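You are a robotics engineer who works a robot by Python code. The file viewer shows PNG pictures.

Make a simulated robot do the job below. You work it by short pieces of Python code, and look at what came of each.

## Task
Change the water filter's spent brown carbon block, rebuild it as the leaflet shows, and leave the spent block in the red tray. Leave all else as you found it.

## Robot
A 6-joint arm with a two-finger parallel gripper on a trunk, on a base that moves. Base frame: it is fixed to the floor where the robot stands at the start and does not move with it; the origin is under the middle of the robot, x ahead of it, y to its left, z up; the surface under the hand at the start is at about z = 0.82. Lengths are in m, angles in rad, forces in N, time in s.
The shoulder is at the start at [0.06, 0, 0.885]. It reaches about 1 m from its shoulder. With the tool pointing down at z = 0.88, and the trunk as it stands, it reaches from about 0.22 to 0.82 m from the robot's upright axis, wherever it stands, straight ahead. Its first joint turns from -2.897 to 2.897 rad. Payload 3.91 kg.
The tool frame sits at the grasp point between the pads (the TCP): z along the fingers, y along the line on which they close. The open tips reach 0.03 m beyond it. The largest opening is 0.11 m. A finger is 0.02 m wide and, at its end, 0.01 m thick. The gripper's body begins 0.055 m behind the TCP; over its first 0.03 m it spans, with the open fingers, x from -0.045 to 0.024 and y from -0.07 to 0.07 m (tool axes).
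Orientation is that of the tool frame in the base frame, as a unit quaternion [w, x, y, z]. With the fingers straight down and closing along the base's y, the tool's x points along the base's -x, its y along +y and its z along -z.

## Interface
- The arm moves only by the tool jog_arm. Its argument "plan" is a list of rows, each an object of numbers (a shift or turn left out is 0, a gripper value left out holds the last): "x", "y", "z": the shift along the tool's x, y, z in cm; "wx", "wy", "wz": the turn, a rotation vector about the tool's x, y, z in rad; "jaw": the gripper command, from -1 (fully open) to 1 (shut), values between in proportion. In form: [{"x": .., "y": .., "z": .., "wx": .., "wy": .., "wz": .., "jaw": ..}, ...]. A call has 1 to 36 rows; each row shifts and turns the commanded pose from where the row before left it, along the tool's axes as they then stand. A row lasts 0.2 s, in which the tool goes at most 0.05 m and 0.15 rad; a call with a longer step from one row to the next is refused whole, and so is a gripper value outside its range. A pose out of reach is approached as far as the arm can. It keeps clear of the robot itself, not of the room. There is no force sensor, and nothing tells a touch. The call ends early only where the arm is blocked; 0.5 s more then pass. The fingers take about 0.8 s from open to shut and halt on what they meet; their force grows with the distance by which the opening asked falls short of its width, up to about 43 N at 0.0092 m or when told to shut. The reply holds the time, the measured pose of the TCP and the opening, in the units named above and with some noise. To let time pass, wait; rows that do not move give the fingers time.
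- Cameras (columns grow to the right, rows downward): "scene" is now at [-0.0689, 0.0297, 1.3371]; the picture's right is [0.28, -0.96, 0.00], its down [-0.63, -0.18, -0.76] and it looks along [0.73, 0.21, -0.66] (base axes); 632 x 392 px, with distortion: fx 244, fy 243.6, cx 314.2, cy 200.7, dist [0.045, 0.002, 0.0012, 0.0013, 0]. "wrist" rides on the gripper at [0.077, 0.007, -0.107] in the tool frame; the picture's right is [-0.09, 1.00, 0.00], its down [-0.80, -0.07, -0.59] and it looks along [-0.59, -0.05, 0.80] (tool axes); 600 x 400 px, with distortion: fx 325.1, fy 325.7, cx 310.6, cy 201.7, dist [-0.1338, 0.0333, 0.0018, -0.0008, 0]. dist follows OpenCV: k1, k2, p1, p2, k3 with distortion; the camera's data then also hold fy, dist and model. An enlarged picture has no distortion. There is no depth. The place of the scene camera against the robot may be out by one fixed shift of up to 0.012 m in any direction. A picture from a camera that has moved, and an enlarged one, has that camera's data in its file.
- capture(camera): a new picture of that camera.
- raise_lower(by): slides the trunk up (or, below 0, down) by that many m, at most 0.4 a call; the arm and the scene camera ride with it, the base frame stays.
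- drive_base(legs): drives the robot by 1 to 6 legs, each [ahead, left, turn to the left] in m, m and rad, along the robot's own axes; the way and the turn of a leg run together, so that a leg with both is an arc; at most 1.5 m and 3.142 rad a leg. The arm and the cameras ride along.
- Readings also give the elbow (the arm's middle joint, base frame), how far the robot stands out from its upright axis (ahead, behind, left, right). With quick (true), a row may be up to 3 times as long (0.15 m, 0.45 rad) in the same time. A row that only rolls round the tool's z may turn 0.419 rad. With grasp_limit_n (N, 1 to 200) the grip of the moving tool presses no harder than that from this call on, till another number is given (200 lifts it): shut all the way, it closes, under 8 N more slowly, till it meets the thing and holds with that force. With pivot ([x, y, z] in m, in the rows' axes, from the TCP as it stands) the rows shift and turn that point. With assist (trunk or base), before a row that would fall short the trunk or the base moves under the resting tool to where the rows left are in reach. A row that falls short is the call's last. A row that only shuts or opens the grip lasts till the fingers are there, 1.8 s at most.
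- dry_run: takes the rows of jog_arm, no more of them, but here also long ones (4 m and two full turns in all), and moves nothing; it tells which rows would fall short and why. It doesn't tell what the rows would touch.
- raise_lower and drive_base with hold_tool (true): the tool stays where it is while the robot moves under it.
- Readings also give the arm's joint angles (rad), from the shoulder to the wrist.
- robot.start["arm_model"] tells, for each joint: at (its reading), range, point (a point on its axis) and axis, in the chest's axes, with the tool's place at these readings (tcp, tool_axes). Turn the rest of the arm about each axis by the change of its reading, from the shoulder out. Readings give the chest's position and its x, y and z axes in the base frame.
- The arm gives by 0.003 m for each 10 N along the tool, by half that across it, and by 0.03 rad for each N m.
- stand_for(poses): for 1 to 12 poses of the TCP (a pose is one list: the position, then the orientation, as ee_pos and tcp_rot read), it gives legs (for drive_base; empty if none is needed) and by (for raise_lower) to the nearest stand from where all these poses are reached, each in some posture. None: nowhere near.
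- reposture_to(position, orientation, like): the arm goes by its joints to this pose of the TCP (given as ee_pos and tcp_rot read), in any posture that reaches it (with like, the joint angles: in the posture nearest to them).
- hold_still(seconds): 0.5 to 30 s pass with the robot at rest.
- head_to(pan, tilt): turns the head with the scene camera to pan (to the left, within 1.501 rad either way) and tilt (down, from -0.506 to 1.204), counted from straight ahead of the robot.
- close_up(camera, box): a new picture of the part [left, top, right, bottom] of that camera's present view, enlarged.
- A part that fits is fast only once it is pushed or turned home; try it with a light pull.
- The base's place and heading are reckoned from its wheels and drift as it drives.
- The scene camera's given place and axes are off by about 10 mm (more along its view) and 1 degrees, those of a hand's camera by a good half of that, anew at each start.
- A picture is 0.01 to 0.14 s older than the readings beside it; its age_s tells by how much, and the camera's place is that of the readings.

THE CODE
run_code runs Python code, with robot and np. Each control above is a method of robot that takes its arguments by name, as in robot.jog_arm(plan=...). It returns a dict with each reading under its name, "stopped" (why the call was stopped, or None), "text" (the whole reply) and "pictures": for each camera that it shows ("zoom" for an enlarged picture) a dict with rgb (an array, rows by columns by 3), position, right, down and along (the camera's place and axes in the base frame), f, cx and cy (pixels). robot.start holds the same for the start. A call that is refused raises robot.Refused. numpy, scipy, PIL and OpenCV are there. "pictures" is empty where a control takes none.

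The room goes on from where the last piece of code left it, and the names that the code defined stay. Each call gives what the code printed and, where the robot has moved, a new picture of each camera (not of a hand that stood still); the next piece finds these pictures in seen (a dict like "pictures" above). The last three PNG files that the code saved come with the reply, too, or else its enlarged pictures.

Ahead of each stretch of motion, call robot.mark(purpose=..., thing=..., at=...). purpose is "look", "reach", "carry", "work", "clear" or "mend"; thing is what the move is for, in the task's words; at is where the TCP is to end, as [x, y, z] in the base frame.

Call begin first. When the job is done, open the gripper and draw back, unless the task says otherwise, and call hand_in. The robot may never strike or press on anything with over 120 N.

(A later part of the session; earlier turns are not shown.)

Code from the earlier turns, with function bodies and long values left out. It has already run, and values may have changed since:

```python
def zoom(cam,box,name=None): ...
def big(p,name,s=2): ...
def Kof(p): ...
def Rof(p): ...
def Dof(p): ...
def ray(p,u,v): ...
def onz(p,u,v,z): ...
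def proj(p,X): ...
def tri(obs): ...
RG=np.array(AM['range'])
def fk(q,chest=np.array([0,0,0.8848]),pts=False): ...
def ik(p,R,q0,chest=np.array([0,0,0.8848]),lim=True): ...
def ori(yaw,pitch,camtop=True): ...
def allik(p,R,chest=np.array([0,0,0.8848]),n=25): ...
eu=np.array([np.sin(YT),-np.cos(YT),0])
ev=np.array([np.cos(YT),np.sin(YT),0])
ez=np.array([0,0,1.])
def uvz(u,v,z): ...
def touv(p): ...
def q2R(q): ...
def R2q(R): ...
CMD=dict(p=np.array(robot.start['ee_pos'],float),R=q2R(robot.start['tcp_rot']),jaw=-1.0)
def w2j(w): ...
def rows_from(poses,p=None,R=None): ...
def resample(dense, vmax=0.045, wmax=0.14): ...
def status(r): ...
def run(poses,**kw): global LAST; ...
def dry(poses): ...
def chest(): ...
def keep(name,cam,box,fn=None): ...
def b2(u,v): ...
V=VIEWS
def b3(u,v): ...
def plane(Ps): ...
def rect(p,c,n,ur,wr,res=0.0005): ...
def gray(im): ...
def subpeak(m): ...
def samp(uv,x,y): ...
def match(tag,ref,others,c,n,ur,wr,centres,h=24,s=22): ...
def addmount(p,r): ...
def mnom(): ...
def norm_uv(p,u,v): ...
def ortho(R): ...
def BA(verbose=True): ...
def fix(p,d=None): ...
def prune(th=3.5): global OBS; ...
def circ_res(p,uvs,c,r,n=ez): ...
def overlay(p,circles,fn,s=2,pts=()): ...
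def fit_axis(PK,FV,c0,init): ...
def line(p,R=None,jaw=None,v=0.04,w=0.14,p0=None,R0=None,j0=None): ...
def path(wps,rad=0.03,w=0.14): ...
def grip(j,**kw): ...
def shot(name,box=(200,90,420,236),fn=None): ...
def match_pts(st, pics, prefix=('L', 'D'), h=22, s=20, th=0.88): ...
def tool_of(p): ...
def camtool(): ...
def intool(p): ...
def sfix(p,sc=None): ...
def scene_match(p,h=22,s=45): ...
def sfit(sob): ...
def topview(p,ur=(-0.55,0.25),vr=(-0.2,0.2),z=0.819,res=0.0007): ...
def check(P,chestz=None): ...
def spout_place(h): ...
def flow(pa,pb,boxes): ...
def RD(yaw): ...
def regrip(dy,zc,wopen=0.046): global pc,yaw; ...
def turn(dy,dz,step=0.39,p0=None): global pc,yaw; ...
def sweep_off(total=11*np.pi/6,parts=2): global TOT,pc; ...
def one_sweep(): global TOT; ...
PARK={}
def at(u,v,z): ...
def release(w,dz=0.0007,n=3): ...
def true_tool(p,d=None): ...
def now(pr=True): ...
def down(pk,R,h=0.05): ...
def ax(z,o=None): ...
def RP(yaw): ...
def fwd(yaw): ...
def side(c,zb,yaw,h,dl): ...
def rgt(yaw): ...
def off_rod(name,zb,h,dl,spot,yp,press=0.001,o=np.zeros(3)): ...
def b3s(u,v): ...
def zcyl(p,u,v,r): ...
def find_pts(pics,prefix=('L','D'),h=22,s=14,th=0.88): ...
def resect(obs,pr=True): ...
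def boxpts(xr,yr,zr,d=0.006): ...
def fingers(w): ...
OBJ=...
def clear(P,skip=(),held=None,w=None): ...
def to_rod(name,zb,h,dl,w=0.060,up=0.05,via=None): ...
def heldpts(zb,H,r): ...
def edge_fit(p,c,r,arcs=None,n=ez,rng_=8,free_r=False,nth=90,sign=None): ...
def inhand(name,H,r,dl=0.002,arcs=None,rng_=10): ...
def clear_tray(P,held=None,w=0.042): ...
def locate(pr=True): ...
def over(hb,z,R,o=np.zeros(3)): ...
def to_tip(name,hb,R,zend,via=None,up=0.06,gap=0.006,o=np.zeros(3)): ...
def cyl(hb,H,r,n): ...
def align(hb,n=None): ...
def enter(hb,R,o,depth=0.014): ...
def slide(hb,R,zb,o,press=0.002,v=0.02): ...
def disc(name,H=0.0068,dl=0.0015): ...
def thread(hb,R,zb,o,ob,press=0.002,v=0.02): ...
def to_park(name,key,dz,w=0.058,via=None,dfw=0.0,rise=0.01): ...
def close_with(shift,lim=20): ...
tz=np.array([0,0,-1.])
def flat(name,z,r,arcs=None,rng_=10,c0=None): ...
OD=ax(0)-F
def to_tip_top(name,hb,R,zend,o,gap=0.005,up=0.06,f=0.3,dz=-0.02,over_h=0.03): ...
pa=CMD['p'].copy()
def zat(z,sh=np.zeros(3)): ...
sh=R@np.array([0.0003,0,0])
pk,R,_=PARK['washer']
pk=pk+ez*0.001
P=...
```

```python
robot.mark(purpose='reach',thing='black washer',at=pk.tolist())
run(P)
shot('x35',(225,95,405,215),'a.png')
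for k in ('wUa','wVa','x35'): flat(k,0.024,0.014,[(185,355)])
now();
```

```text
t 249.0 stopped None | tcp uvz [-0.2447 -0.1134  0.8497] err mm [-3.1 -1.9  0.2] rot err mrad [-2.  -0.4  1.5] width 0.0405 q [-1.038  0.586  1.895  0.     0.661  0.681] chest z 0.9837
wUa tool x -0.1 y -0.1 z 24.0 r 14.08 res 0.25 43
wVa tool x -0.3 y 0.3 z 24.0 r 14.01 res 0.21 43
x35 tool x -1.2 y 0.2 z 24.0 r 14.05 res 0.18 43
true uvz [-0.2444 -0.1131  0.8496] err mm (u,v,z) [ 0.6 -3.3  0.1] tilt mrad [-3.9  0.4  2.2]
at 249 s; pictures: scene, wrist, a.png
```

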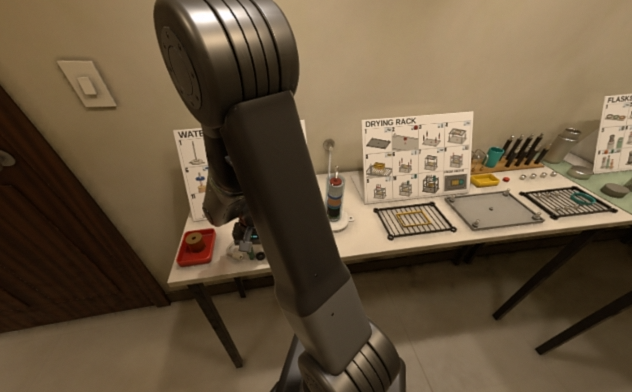

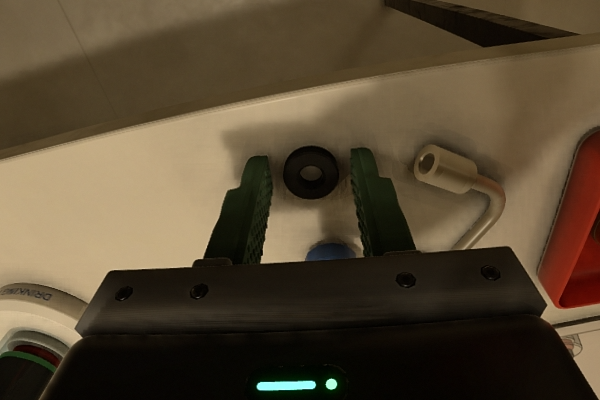

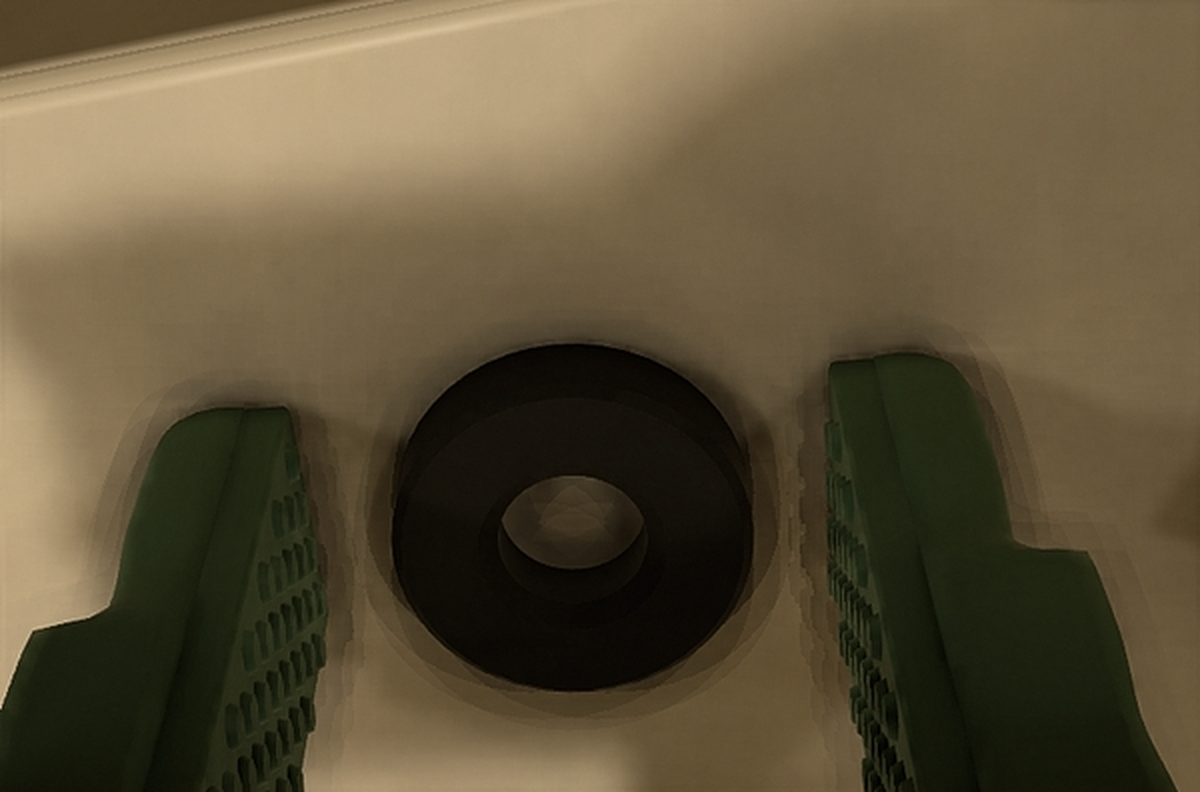

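```python
close_with(CMD['R']@np.array([-0.0008,0,0]),20)
shot('x36',(225,95,405,215),'a.png')
shot('x36s',(395,120,560,260),'b.png')
c,r=flat('x36',0.024,0.014,[(185,355)])
HB=np.array([c[0],c[1],0.031]);OBJ.pop('washer',None)
R=RD(3.85)
P=to_tip_top('black washer',HB,R,0.999,OD,f=0.4,gap=0.004)
check(P);clear(P,held=cyl(HB,0.008,0.014,tz),w=0.027)
print(np.array([touv(p[0]) for p in P]).round(3))
print(robot.dry_run(plan=rows_from(P))['text'][:200])
```

```text
t 250.3 stopped None | tcp uvz [-0.2456 -0.1114  0.8505] err mm [-2.4 -0.4  1. ] rot err mrad [-6.6  2.9  1.5] width 0.0269 q [-1.038  0.586  1.892 -0.002  0.668  0.681] chest z 0.9837
x36 tool x 0.1 y -0.1 z 24.0 r 14.00 res 0.22 43
rows 14 max step 0.13 min [-1.04  0.25  1.32 -0.    0.71 -0.31  0.  ] max [-0.4    0.548  1.88   0.     1.446  0.677  0.   ]
clear mm {'table': np.float64(8.4), 'rod': np.float64(8.6), 'sp1': np.float64(17.2), 'nut': np.float64(33.2)}
[[-0.245 -0.109  0.867]
 [-0.244 -0.109  0.895]
 [-0.236 -0.105  0.925]
 [-0.217 -0.096  0.961]
 [-0.195 -0.087  1.   ]
 [-0.174 -0.077  1.039]
 [-0.148 -0.065  1.073]
 [-0.116 -0.051  1.09 ]
 [-0.082 -0.036  1.095]
 [-0.047 -0.02   1.1  ]
 [-0.019 -0.007  1.104]
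 [-0.004 -0.001  1.102]
 [-0.001  0.001  1.091]
 [-0.001  0.001  1.08 ]]
every row is in reach
at 250 s; pictures: scene, wrist, a.png, b.png
```

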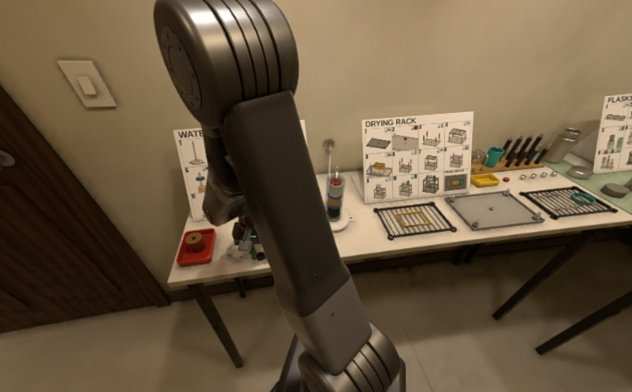

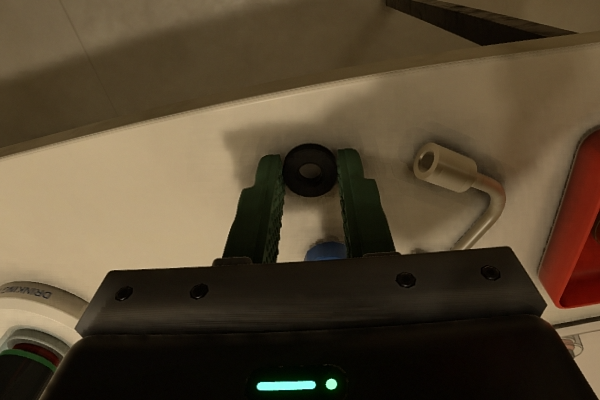

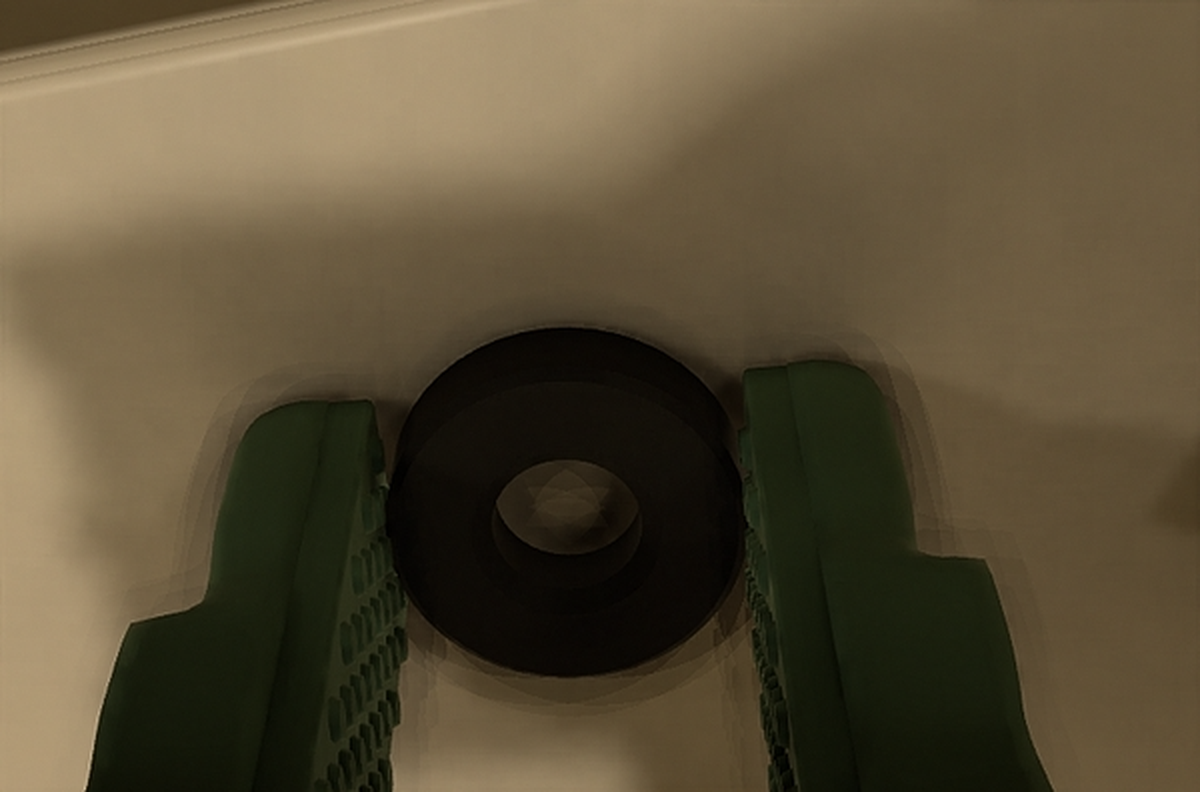

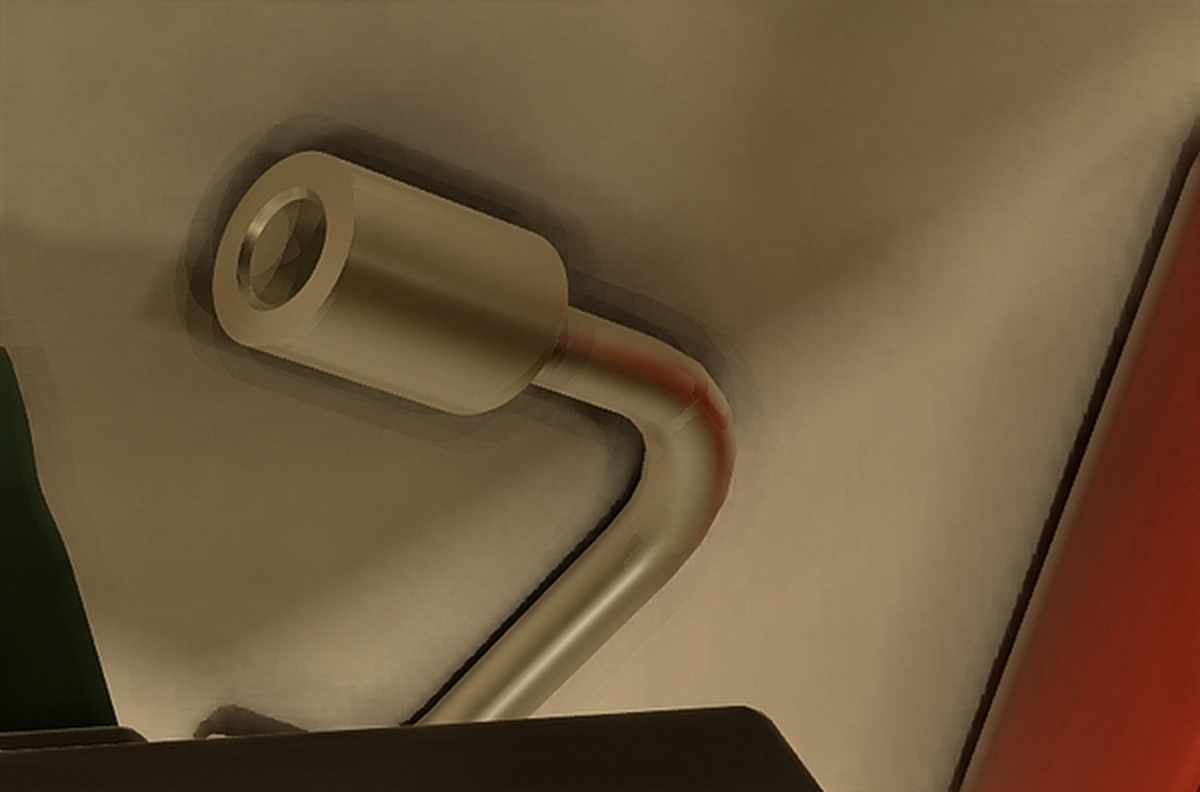

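```python
run(P)
p=shot('x37',(225,95,405,215),'a.png')
pt,Rt,_=now(); print(touv(pt+Rt@HB))
flat('x37',0.024,0.014,[(185,355)])
r_=align(HB,tz)
# rod axis from the red ring and housing hole, in tool frame
def tool_circ(name,circles,fn):
    overlay(intool(V[name]),circles,fn)
zt=pt[2]
tool_circ('x37',[(np.array([HB[0],HB[1],zt-1.0440]),0.0045),(np.array([HB[0],HB[1],zt-1.0245]),0.005),(np.array([HB[0],HB[1],zt-0.999]),0.029),(np.array([HB[0],HB[1],zt-0.999]),0.006)],'b.png')
```

```text
t 253.5 stopped None | tcp uvz [-0.0002 -0.001   1.0809] err mm [-1.2 -1.6  0.4] rot err mrad [ 0.  -0.   0.2] width 0.0267 q [-0.4    0.394  1.358  0.     1.389 -0.307] chest z 0.9844
true uvz [-0.0005 -0.0013  1.0808] err mm (u,v,z) [ 0.6 -2.   0.3] tilt mrad [-0.9  1.6 -1.6]
[-0.0004 -0.0015  1.0498]
x37 tool x -0.0 y -0.0 z 24.0 r 13.92 res 0.18 43
11 d [ 0.2  0.5  0.2  0.1 -1.5 -0.5] res 0.6 true-cmd mm uvz [ 0.4 -1.5  0.6] tilt [-0.8  0.1 -2.1]
hole off axis: fwd -0.7 right -0.8 mm, gap 4.9 mm lean mrad [0.1 0.8]
at 254 s; pictures: scene, wrist, a.png, b.png
```

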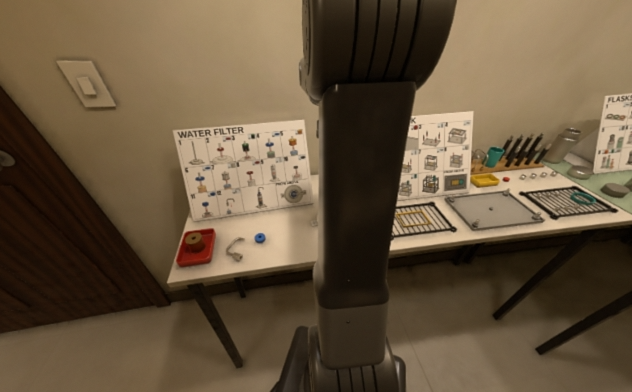

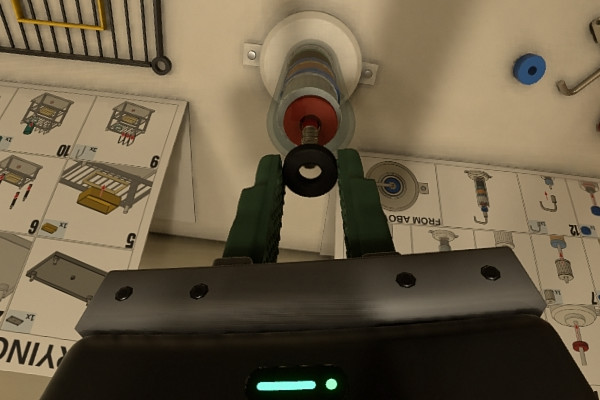

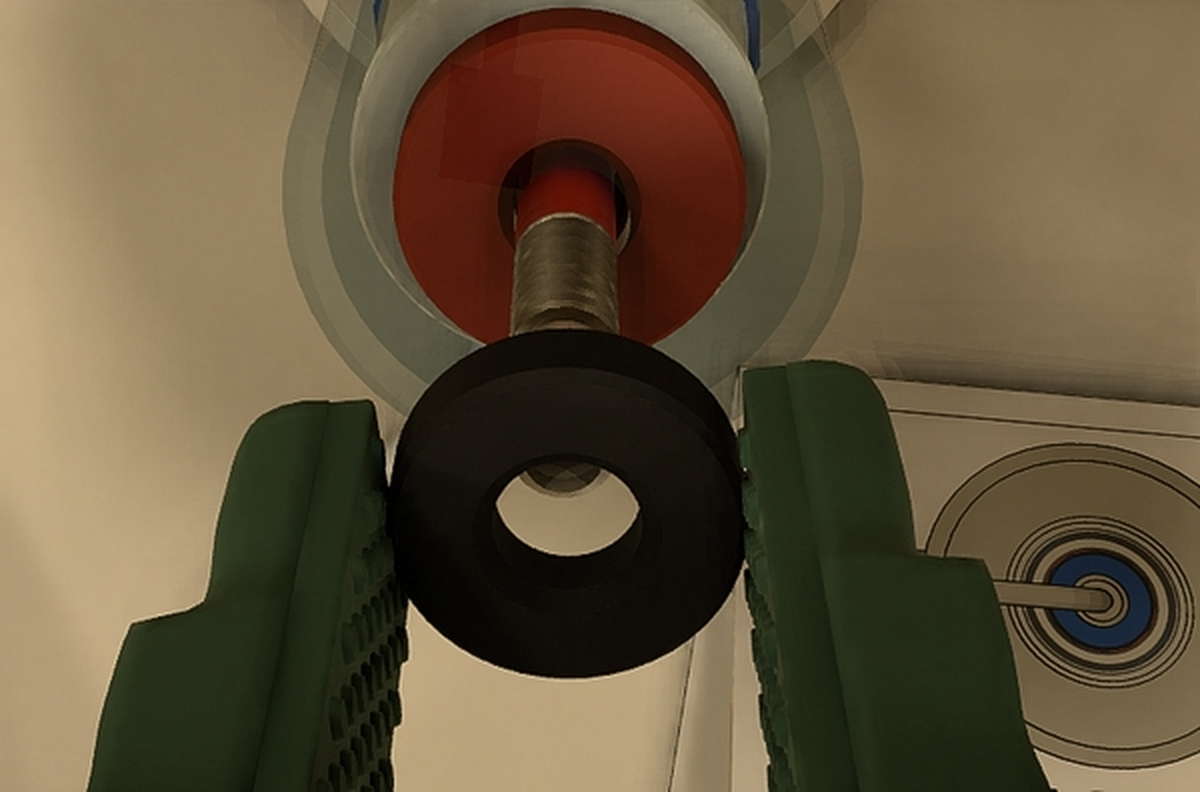

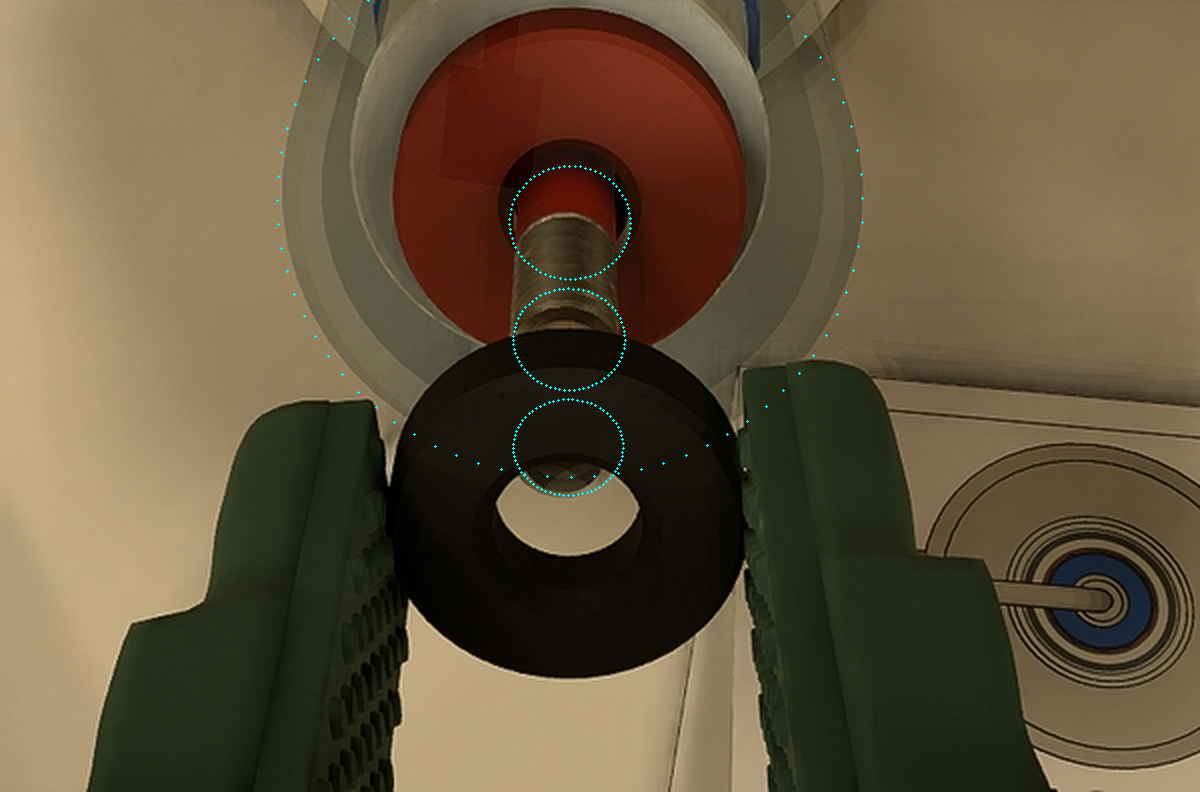

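```python
o=OD-r_[0]*0.6
thread(HB,R,0.999,o,o,press=0.002,v=0.012)
shot('x38',(225,95,405,215),'a.png')
print(flow(V['wSa'],V['x38'],[(190,60,390,150),(245,235,320,345),(200,160,380,230)]))
```

```text
t 255.6 stopped None | tcp uvz [ 0.0005 -0.      1.0303] err mm [-0.6 -1.7  2.3] rot err mrad [-1.2 -2.6  0.2] width 0.0267 q [-0.4    0.44   1.447 -0.002  1.253 -0.305] chest z 0.9844
true uvz [-0.0021 -0.0002  1.0301] err mm (u,v,z) [-1.3 -1.4  2.1] tilt mrad [-1.4 -0.8 -1.4]
bottom at [-0.0019 -0.0003  0.9991]
[(-0.62, -1.75, 0.984), (-1.08, -1.52, 0.99), (0.05, -1.11, 0.992)]
at 256 s; pictures: scene, wrist, a.png
```

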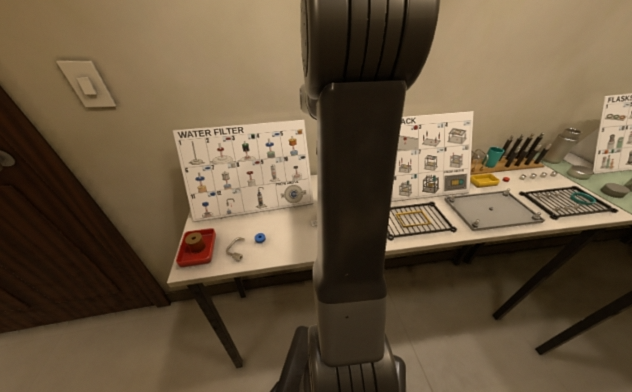

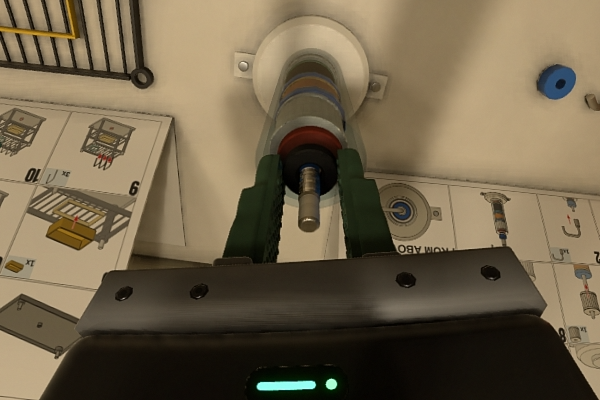

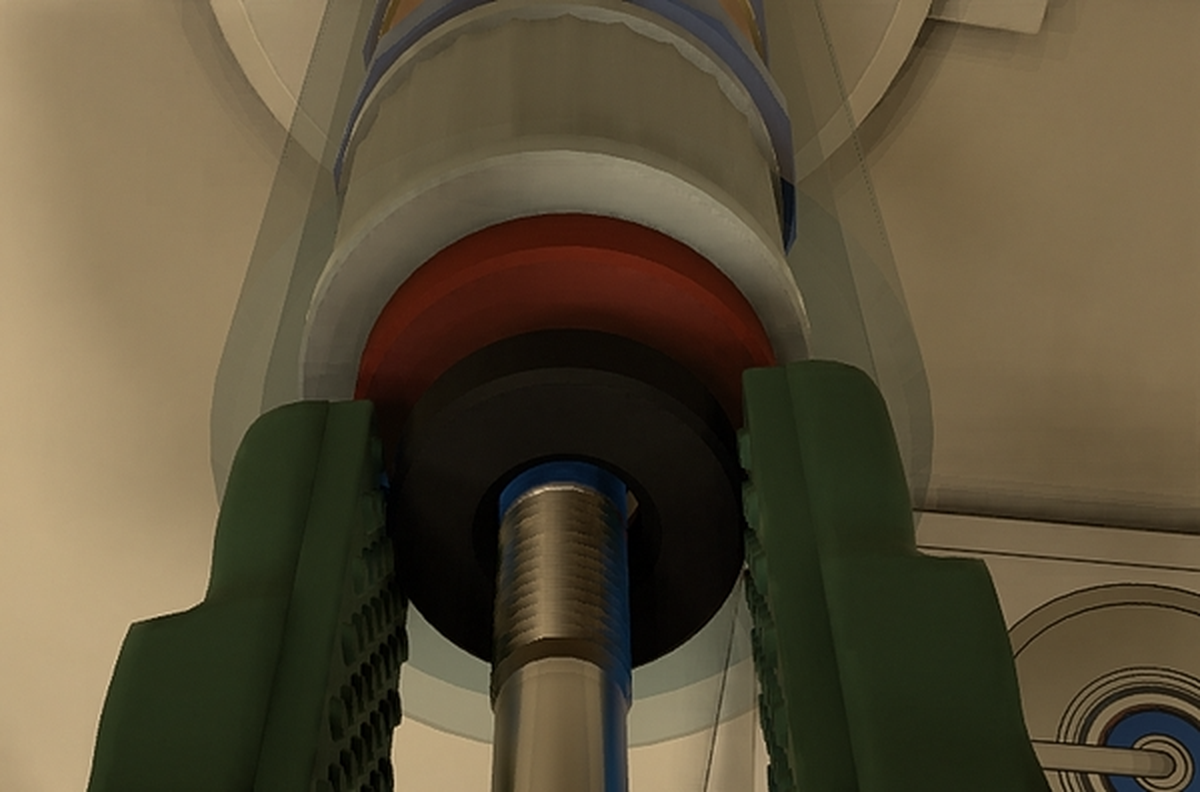

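```python
robot.mark(purpose='clear',thing='black washer',at=(CMD['p']+ez*0.002).tolist())
release(0.044,0.002)
OBJ['washer2']=(0,0,0.014,1.007)
for k in ['w9a','wAa','wBa','wCa','wDa','wEa','wFa','wGa','wHa','wIa','wJa','wKa','wLa','wMa','wNa','wOa','wPa','wQa']:
    p=V[k];Rc=p['cmd'][1];Rm_=p['tcp'][1]
    print(k,p['f'],touv(p['cmd'][0]),touv(p['tcp'][0]),p['width'],'Y %.3f'%np.arctan2(Rc[1,0],Rc[0,0]),'Ym %.3f'%np.arctan2(Rm_[1,0],Rm_[0,0]))
big(V['wAa'],'a.png');big(V['wPa'],'b.png');big(V['wQa'],'c.png')
print(touv(PARK['nut'][0]))
```

```text
t 256.5 stopped None | tcp uvz [-0.0005  0.0007  1.03  ] err mm [-0.4 -0.5  0. ] rot err mrad [-1.2 -2.6  0.2] width 0.0441 q [-0.4    0.438  1.445 -0.002  1.257 -0.307] chest z 0.9844
w9a 1248.5 [0.0001 0.0004 1.085 ] [-0.0002  0.0004  1.0857] 0.0499 Y 0.800 Ym 0.801
wAa 1045.7 [-0.0001  0.0003  1.0405] [0.0007 0.0005 1.0418] 0.0329 Y 0.714 Ym 0.711
wBa 1045.7 [-0.0001  0.0003  1.0445] [0.0006 0.0006 1.0418] 0.0329 Y 0.714 Ym 0.711
wCa 1045.7 [-0.0001  0.0003  1.0435] [0.0005 0.0004 1.0419] 0.0325 Y 1.238 Ym 1.237
wDa 1045.7 [-0.0001  0.0003  1.0435] [0.0005 0.0001 1.0422] 0.0325 Y 2.548 Ym 2.551
wEa 1045.7 [-0.0001  0.0003  1.0445] [-0.0011  0.0004  1.0434] 0.0325 Y -1.836 Ym -1.837
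wFa 1045.7 [-0.0001  0.0003  1.0455] [-0.0013  0.0008  1.0439] 0.0325 Y 0.164 Ym 0.164
wGa 1045.7 [-0.0001  0.0003  1.0432] [ 0.0007 -0.0001  1.0458] 0.0326 Y 0.688 Ym 0.687
wHa 1045.7 [-0.0001  0.0003  1.048 ] [-0.0005  0.0006  1.0475] 0.0326 Y 0.164 Ym 0.170
wIa 1045.7 [-0.0001  0.0003  1.051 ] [-0.0006  0.0006  1.0475] 0.0326 Y 0.164 Ym 0.170
wJa 1045.7 [-0.0001  0.0003  1.0477] [-0.0002 -0.001   1.0469] 0.0325 Y -1.755 Ym -1.755
wKa 1045.7 [-0.0001  0.0003  1.0527] [-0.0002 -0.0011  1.047 ] 0.0325 Y -1.755 Ym -1.752
wLa 1045.7 [-0.0001  0.0003  1.0501] [-0.0002 -0.0008  1.0472] 0.0325 Y 0.164 Ym 0.170
wMa 1045.7 [-0.0001  0.0003  1.0463] [-0.0006 -0.0015  1.0489] 0.0326 Y 0.688 Ym 0.685
wNa 1045.7 [-0.0001  0.0003  1.0542] [0.001  0.0002 1.0494] 0.0323 Y 0.164 Ym 0.172
wOa 1045.7 [-0.0001  0.0003  1.054 ] [ 0.0007 -0.0002  1.0552] 0.0325 Y 0.164 Ym 0.168
wPa 1045.7 [-0.2451 -0.0447  0.853 ] [-0.246  -0.0464  0.856 ] 0.0325 Y -1.083 Ym -1.079
wQa 1045.7 [-0.2451 -0.0447  0.8537] [-0.2445 -0.0454  0.8544] 0.0456 Y -1.083 Ym -1.079
[-0.2451 -0.0447  0.853 ]
at 257 s; pictures: scene, wrist, a.png, b.png, c.png
```

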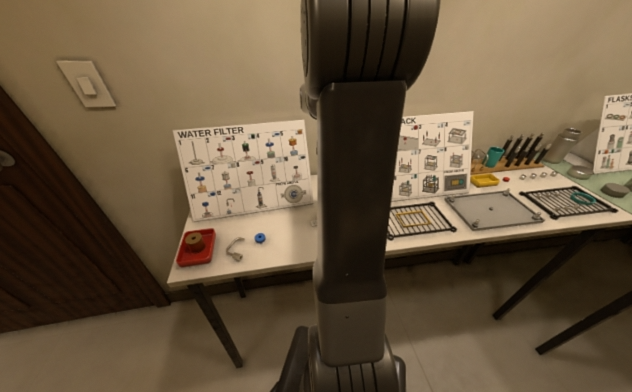

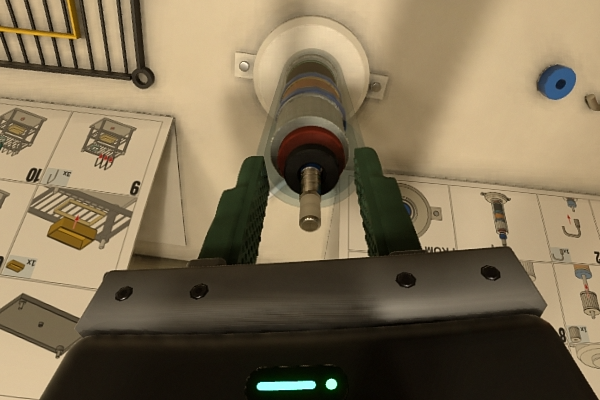

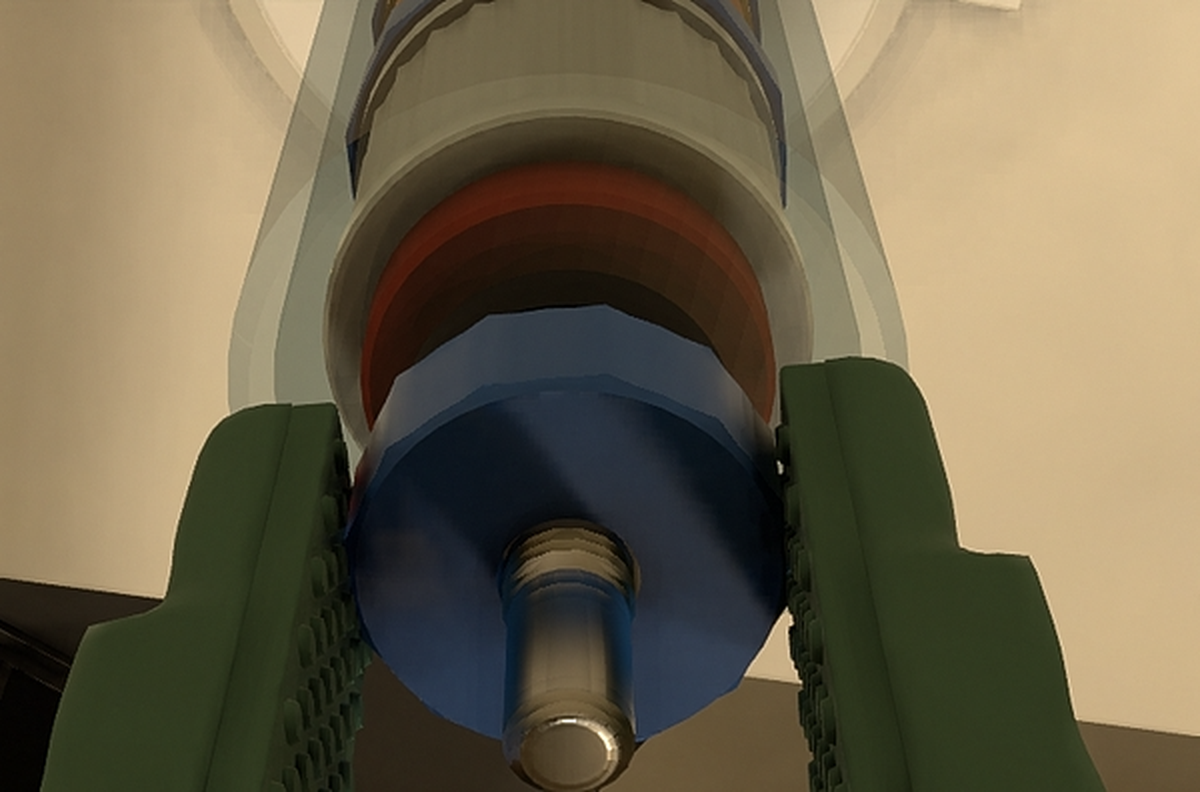

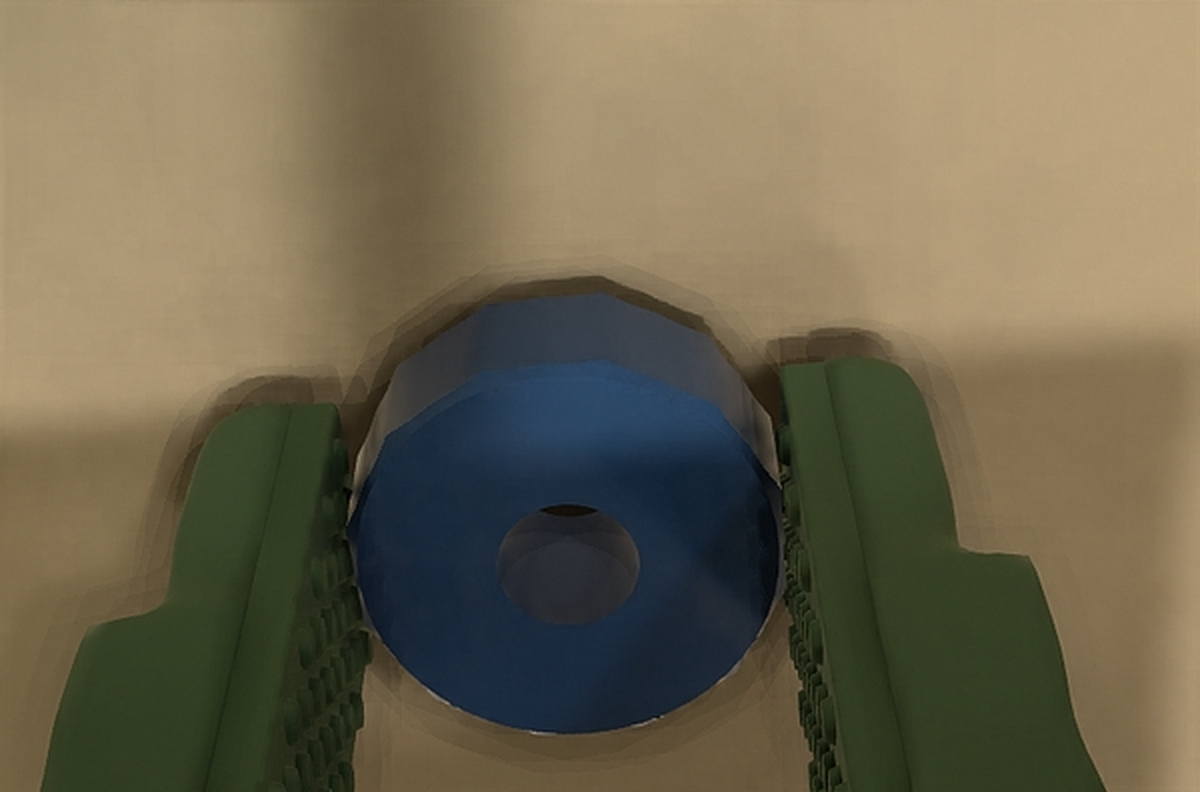

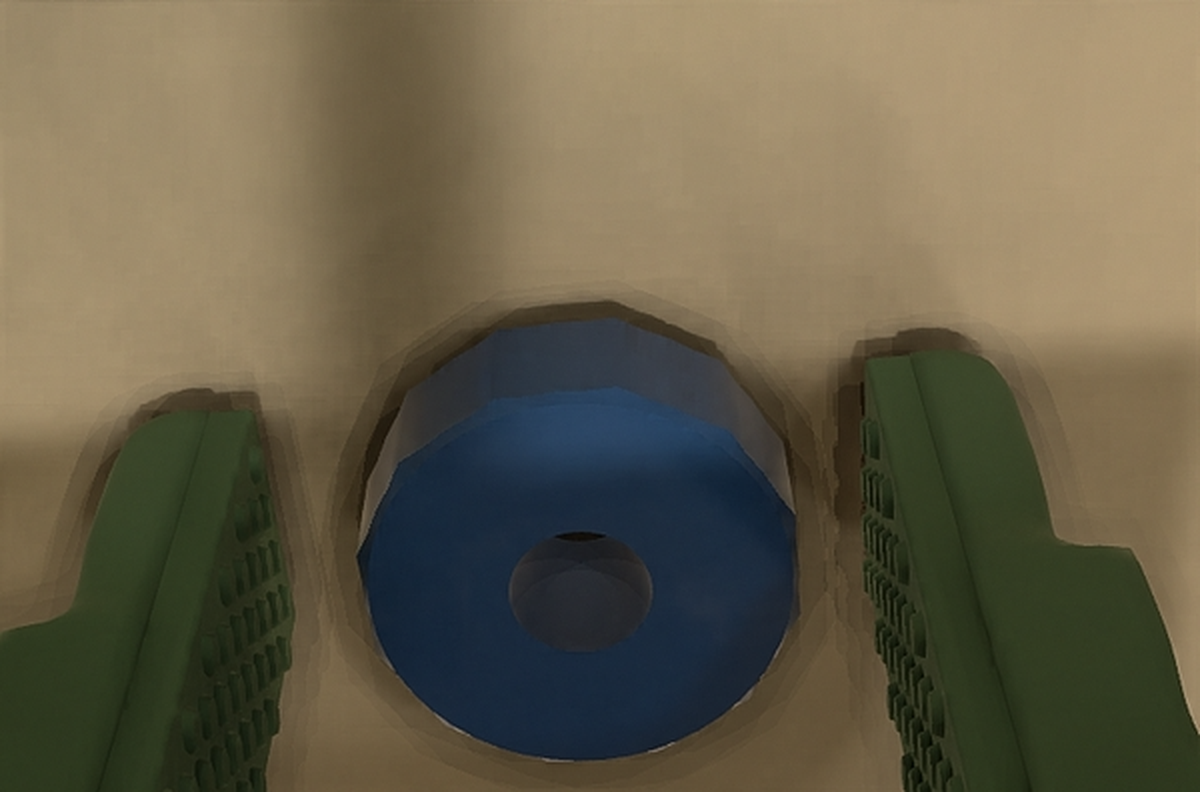

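```python
def nutfit(name,z=0.0185):
    c,r=flat(name,z,0.005,[(150,390)],rng_=14,c0=C0)
    t=camtool()[0];c2=t+(c-t)*0.005/r
    return c,r
C0=np.array([0,0.]);nutfit('wPa');C0=np.array([-0.002,0.001]);nutfit('wQa')
flat('wPa',0.0195,0.0163,[(200,340)],rng_=10);flat('wQa',0.0195,0.0163,[(200,340)],rng_=10,c0=C0)
pk,R,_=PARK['nut']
pk=pk+ez*0.0007+R@np.array([-0.0015,0.0008,0])
P=path([(CMD['p']+ez*0.07,None,None,0.03,0.025),(uvz(-0.12,-0.022,1.05),RD(4.5),w2j(0.048),0.047,0.06),(pk+ez*0.065,R,None,0.047,0.025),(pk+ez*0.008,None,None,0.02,0),(pk,None,None,0.004)])
check(P);clear(P)
print(np.array([touv(p[0]) for p in P]).round(3))
print(robot.dry_run(plan=rows_from(P))['text'][:200])
```

```text
wPa tool x 0.4 y 0.0 z 18.5 r 5.36 res 0.22 62
wQa tool x -2.1 y 0.7 z 18.5 r 5.45 res 0.23 62
wPa tool x -0.3 y -0.1 z 19.5 r 15.90 res 0.22 34
wQa tool x -2.7 y 0.6 z 19.5 r 16.21 res 0.23 34
rows 18 max step 0.09 min [-0.96  0.36  1.34 -0.    0.76 -1.1   0.  ] max [-0.4    0.668  1.71   0.     1.418 -0.309  0.   ]
clear mm {'table': np.float64(4.7), 'nut': np.float64(6.6), 'washer2': np.float64(7.9), 'rod': np.float64(8.9), 'stack': np.float64(10.0), 'sp3': np.float64(33.2)}
[[-0.001  0.001  1.048]
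 [-0.001  0.001  1.077]
 [-0.013 -0.001  1.093]
 [-0.037 -0.006  1.085]
 [-0.062 -0.011  1.074]
 [-0.086 -0.015  1.063]
 [-0.11  -0.02   1.05 ]
 [-0.136 -0.025  1.031]
 [-0.162 -0.03   1.007]
 [-0.186 -0.034  0.981]
 [-0.211 -0.039  0.956]
 [-0.234 -0.043  0.931]
 [-0.244 -0.045  0.911]
 [-0.247 -0.046  0.892]
 [-0.247 -0.046  0.872]
 [-0.247 -0.046  0.862]
 [-0.247 -0.046  0.858]
 [-0.247 -0.046  0.854]]
every row is in reach
at 257 s; pictures: scene, wrist
```

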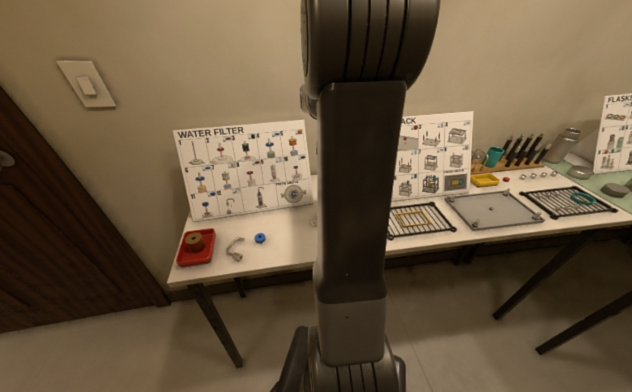

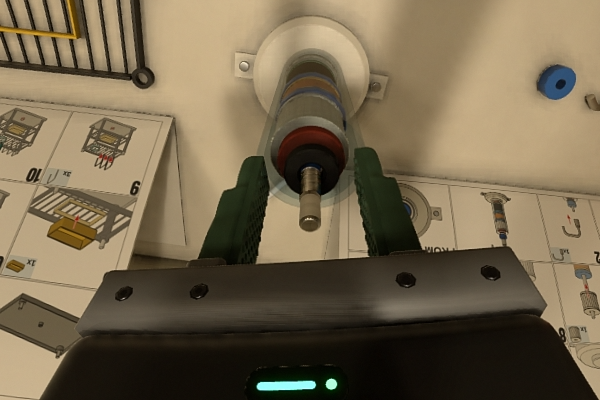

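```python
pk=PARK['nut'][0]+ez*0.002+R@np.array([-0.0006,0.0006,0])
robot.mark(purpose='reach',thing='blue nut',at=pk.tolist())
P=path([(CMD['p']+ez*0.075,None,None,0.03,0.025),(uvz(-0.12,-0.022,1.05),RD(4.5),w2j(0.048),0.047,0.06),(pk+ez*0.065,R,None,0.047,0.025),(pk+ez*0.008,None,None,0.02,0),(pk,None,None,0.004)])
run(P)
shot('x39',(225,95,405,215),'a.png');now()
C0=np.array([-0.001,0.]);nutfit('x39');flat('x39',0.0195,0.0163,[(200,340)],rng_=10,c0=C0)
```

```text
t 260.6 stopped None | tcp uvz [-0.2453 -0.0466  0.8547] err mm [-1.  -0.9 -0.3] rot err mrad [-1.7  1.   3.7] width 0.0478 q [-0.956  0.661  1.714  0.     0.768 -1.105] chest z 0.9849
true uvz [-0.2459 -0.0471  0.8552] err mm (u,v,z) [-0.3 -1.8  0.2] tilt mrad [-3.9  0.7  5.4]
x39 tool x -0.3 y -0.5 z 18.5 r 5.40 res 0.21 62
x39 tool x -1.0 y -0.6 z 19.5 r 16.04 res 0.19 34
at 261 s; pictures: scene, wrist, a.png
```

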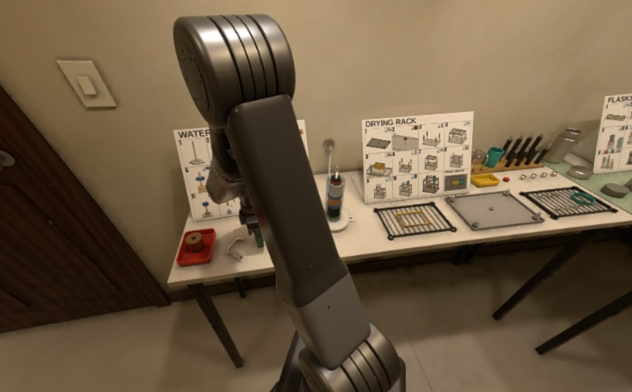

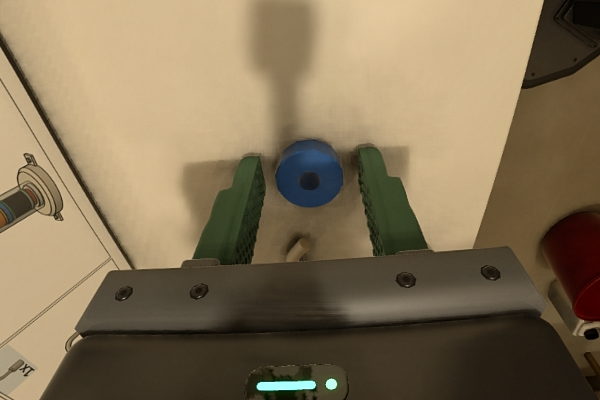

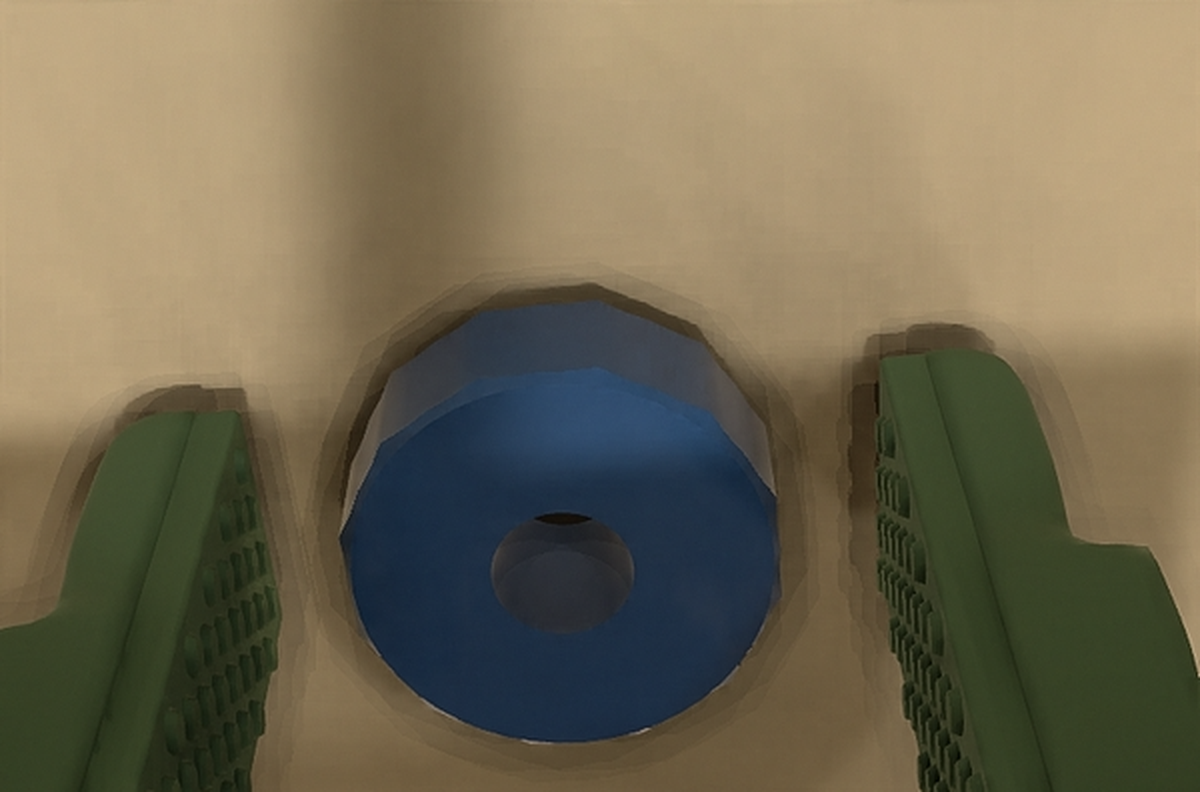

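```python
grip(1.0,grasp_limit_n=40)
shot('x40',(225,95,405,215),'a.png');pt,Rt,_=now()
C0=np.array([0.,0.]);c,r=nutfit('x40',0.018);flat('x40',0.019,0.0163,[(200,340)],rng_=10,c0=C0)
print(flow(V['wPa'],V['x40'],[(240,240,330,320),(220,140,350,200)]))
HB=np.array([c[0],c[1],0.0358]);OBJ.pop('nut',None)
YN=0.164+2*np.pi-0.01
R=RD(YN)
robot.mark(purpose='carry',thing='blue nut: set it on the rod',at=over(HB,1.015,R).tolist())
ON=OD+0.0006*ev+0.0003*eu
t=over(HB,1.0455+0.03,R,ON);p0=CMD['p'];mid=p0*0.6+t*0.4;mid[2]=t[2]-0.02
P=path([(p0+ez*0.06,None,None,0.03,0.03),(mid,RD(5.8),None,0.047,0.05),(t,R,None,0.04,0.015),(over(HB,1.0455+0.003,R,ON),None,None,0.012)])
check(P);clear(P,held=cyl(HB,0.018,0.017,tz),w=0.033)
print(np.array([touv(p[0]) for p in P]).round(3))
print(robot.dry_run(plan=rows_from(P))['text'][:200])
```

```text
t 261.6 stopped None | tcp uvz [-0.2446 -0.0463  0.8546] err mm [-0.5 -1.4 -0.4] rot err mrad [-5.1  3.1  5.4] width 0.0327 q [-0.956  0.661  1.712 -0.002  0.771 -1.107] chest z 0.9849
true uvz [-0.2434 -0.0466  0.8549] err mm (u,v,z) [ 2.3 -1.3 -0.1] tilt mrad [-5.3  0.9  5.9]
x40 tool x -0.6 y -0.1 z 18.0 r 5.40 res 0.23 62
x40 tool x -1.4 y -0.1 z 19.0 r 16.02 res 0.15 34
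[(0.03, 7.65, 0.935), (0.11, 6.15, 0.993)]
rows 14 max step 0.21 min [-0.96  0.33  1.3  -0.    0.81 -2.9   0.  ] max [-0.398  0.629  1.7    0.     1.457 -1.103  0.   ]
clear mm {'table': np.float64(9.4), 'rod': np.float64(10.9), 'sp3': np.float64(28.5)}
[[-0.246 -0.045  0.873]
 [-0.244 -0.045  0.902]
 [-0.235 -0.043  0.933]
 [-0.214 -0.039  0.972]
 [-0.192 -0.035  1.012]
 [-0.169 -0.031  1.053]
 [-0.14  -0.025  1.083]
 [-0.113 -0.02   1.095]
 [-0.082 -0.014  1.1  ]
 [-0.05  -0.008  1.105]
 [-0.02  -0.002  1.109]
 [-0.003  0.001  1.107]
 [-0.     0.002  1.096]
 [-0.     0.002  1.084]]
every row is in reach
at 262 s; pictures: scene, wrist, a.png
```

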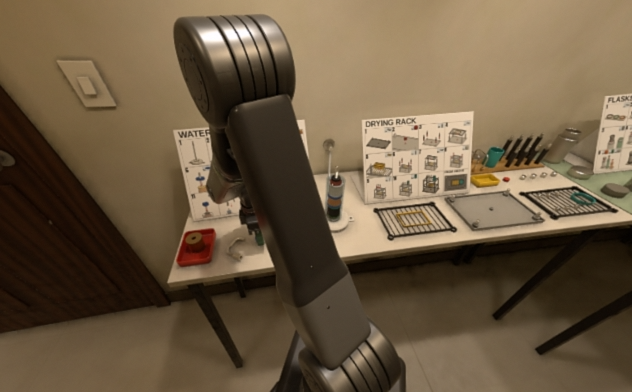

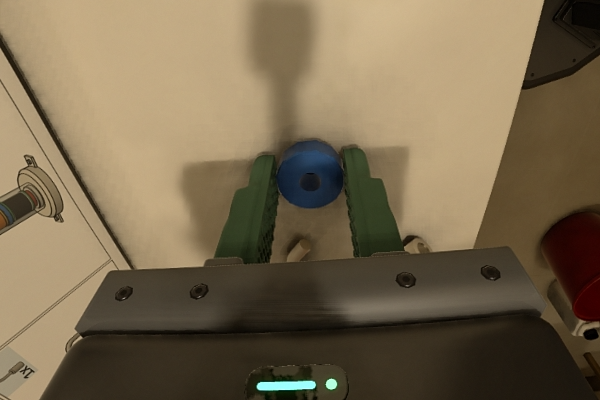

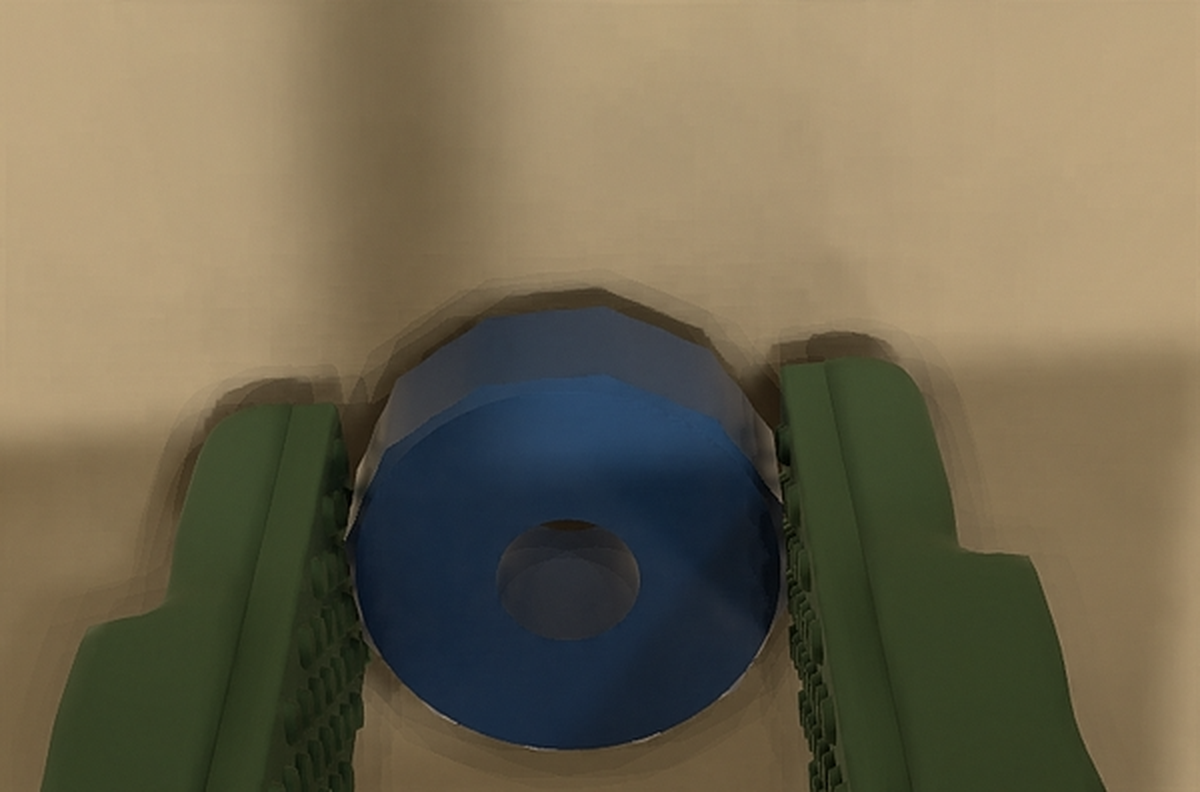

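```python
print(RG[6])
run(P)
p=shot('x41',(225,55,405,215),'a.png')
pt,Rt,_=now(); print(touv(pt+Rt@HB))
C0=np.array([0.,0.]);nutfit('x41',0.018)
p=shot('x42',(275,85,345,145),'b.png')
zt=pt[2]
flat('x42',zt-1.006,0.014,[(0,200),(340,360)],rng_=14)
tool_circ('x42',[(np.array([HB[0],HB[1],zt-1.0440]),0.0045),(np.array([HB[0],HB[1],zt-1.0245]),0.005),(np.array([HB[0],HB[1],zt-1.006]),0.014)],'c.png')
```

```text
[-3.002  3.002]
t 264.8 stopped None | tcp uvz [ 0.0009 -0.0001  1.0836] err mm [-1.1 -2.1 -0.7] rot err mrad [-4.1  1.7  2.2] width 0.0327 q [-0.4    0.394  1.347 -0.002  1.401 -2.899] chest z 0.9849
true uvz [0.0008 0.0011 1.0839] err mm (u,v,z) [ 1.2 -0.7 -0.4] tilt mrad [-2.7 -0.5  2.7]
[0.0006 0.0005 1.0481]
x41 tool x -0.5 y -0.1 z 18.0 r 5.40 res 0.24 62
x42 tool x 1.4 y -0.3 z 77.9 r 13.54 res 0.23 48
at 265 s; pictures: scene, wrist, a.png, b.png, c.png
```

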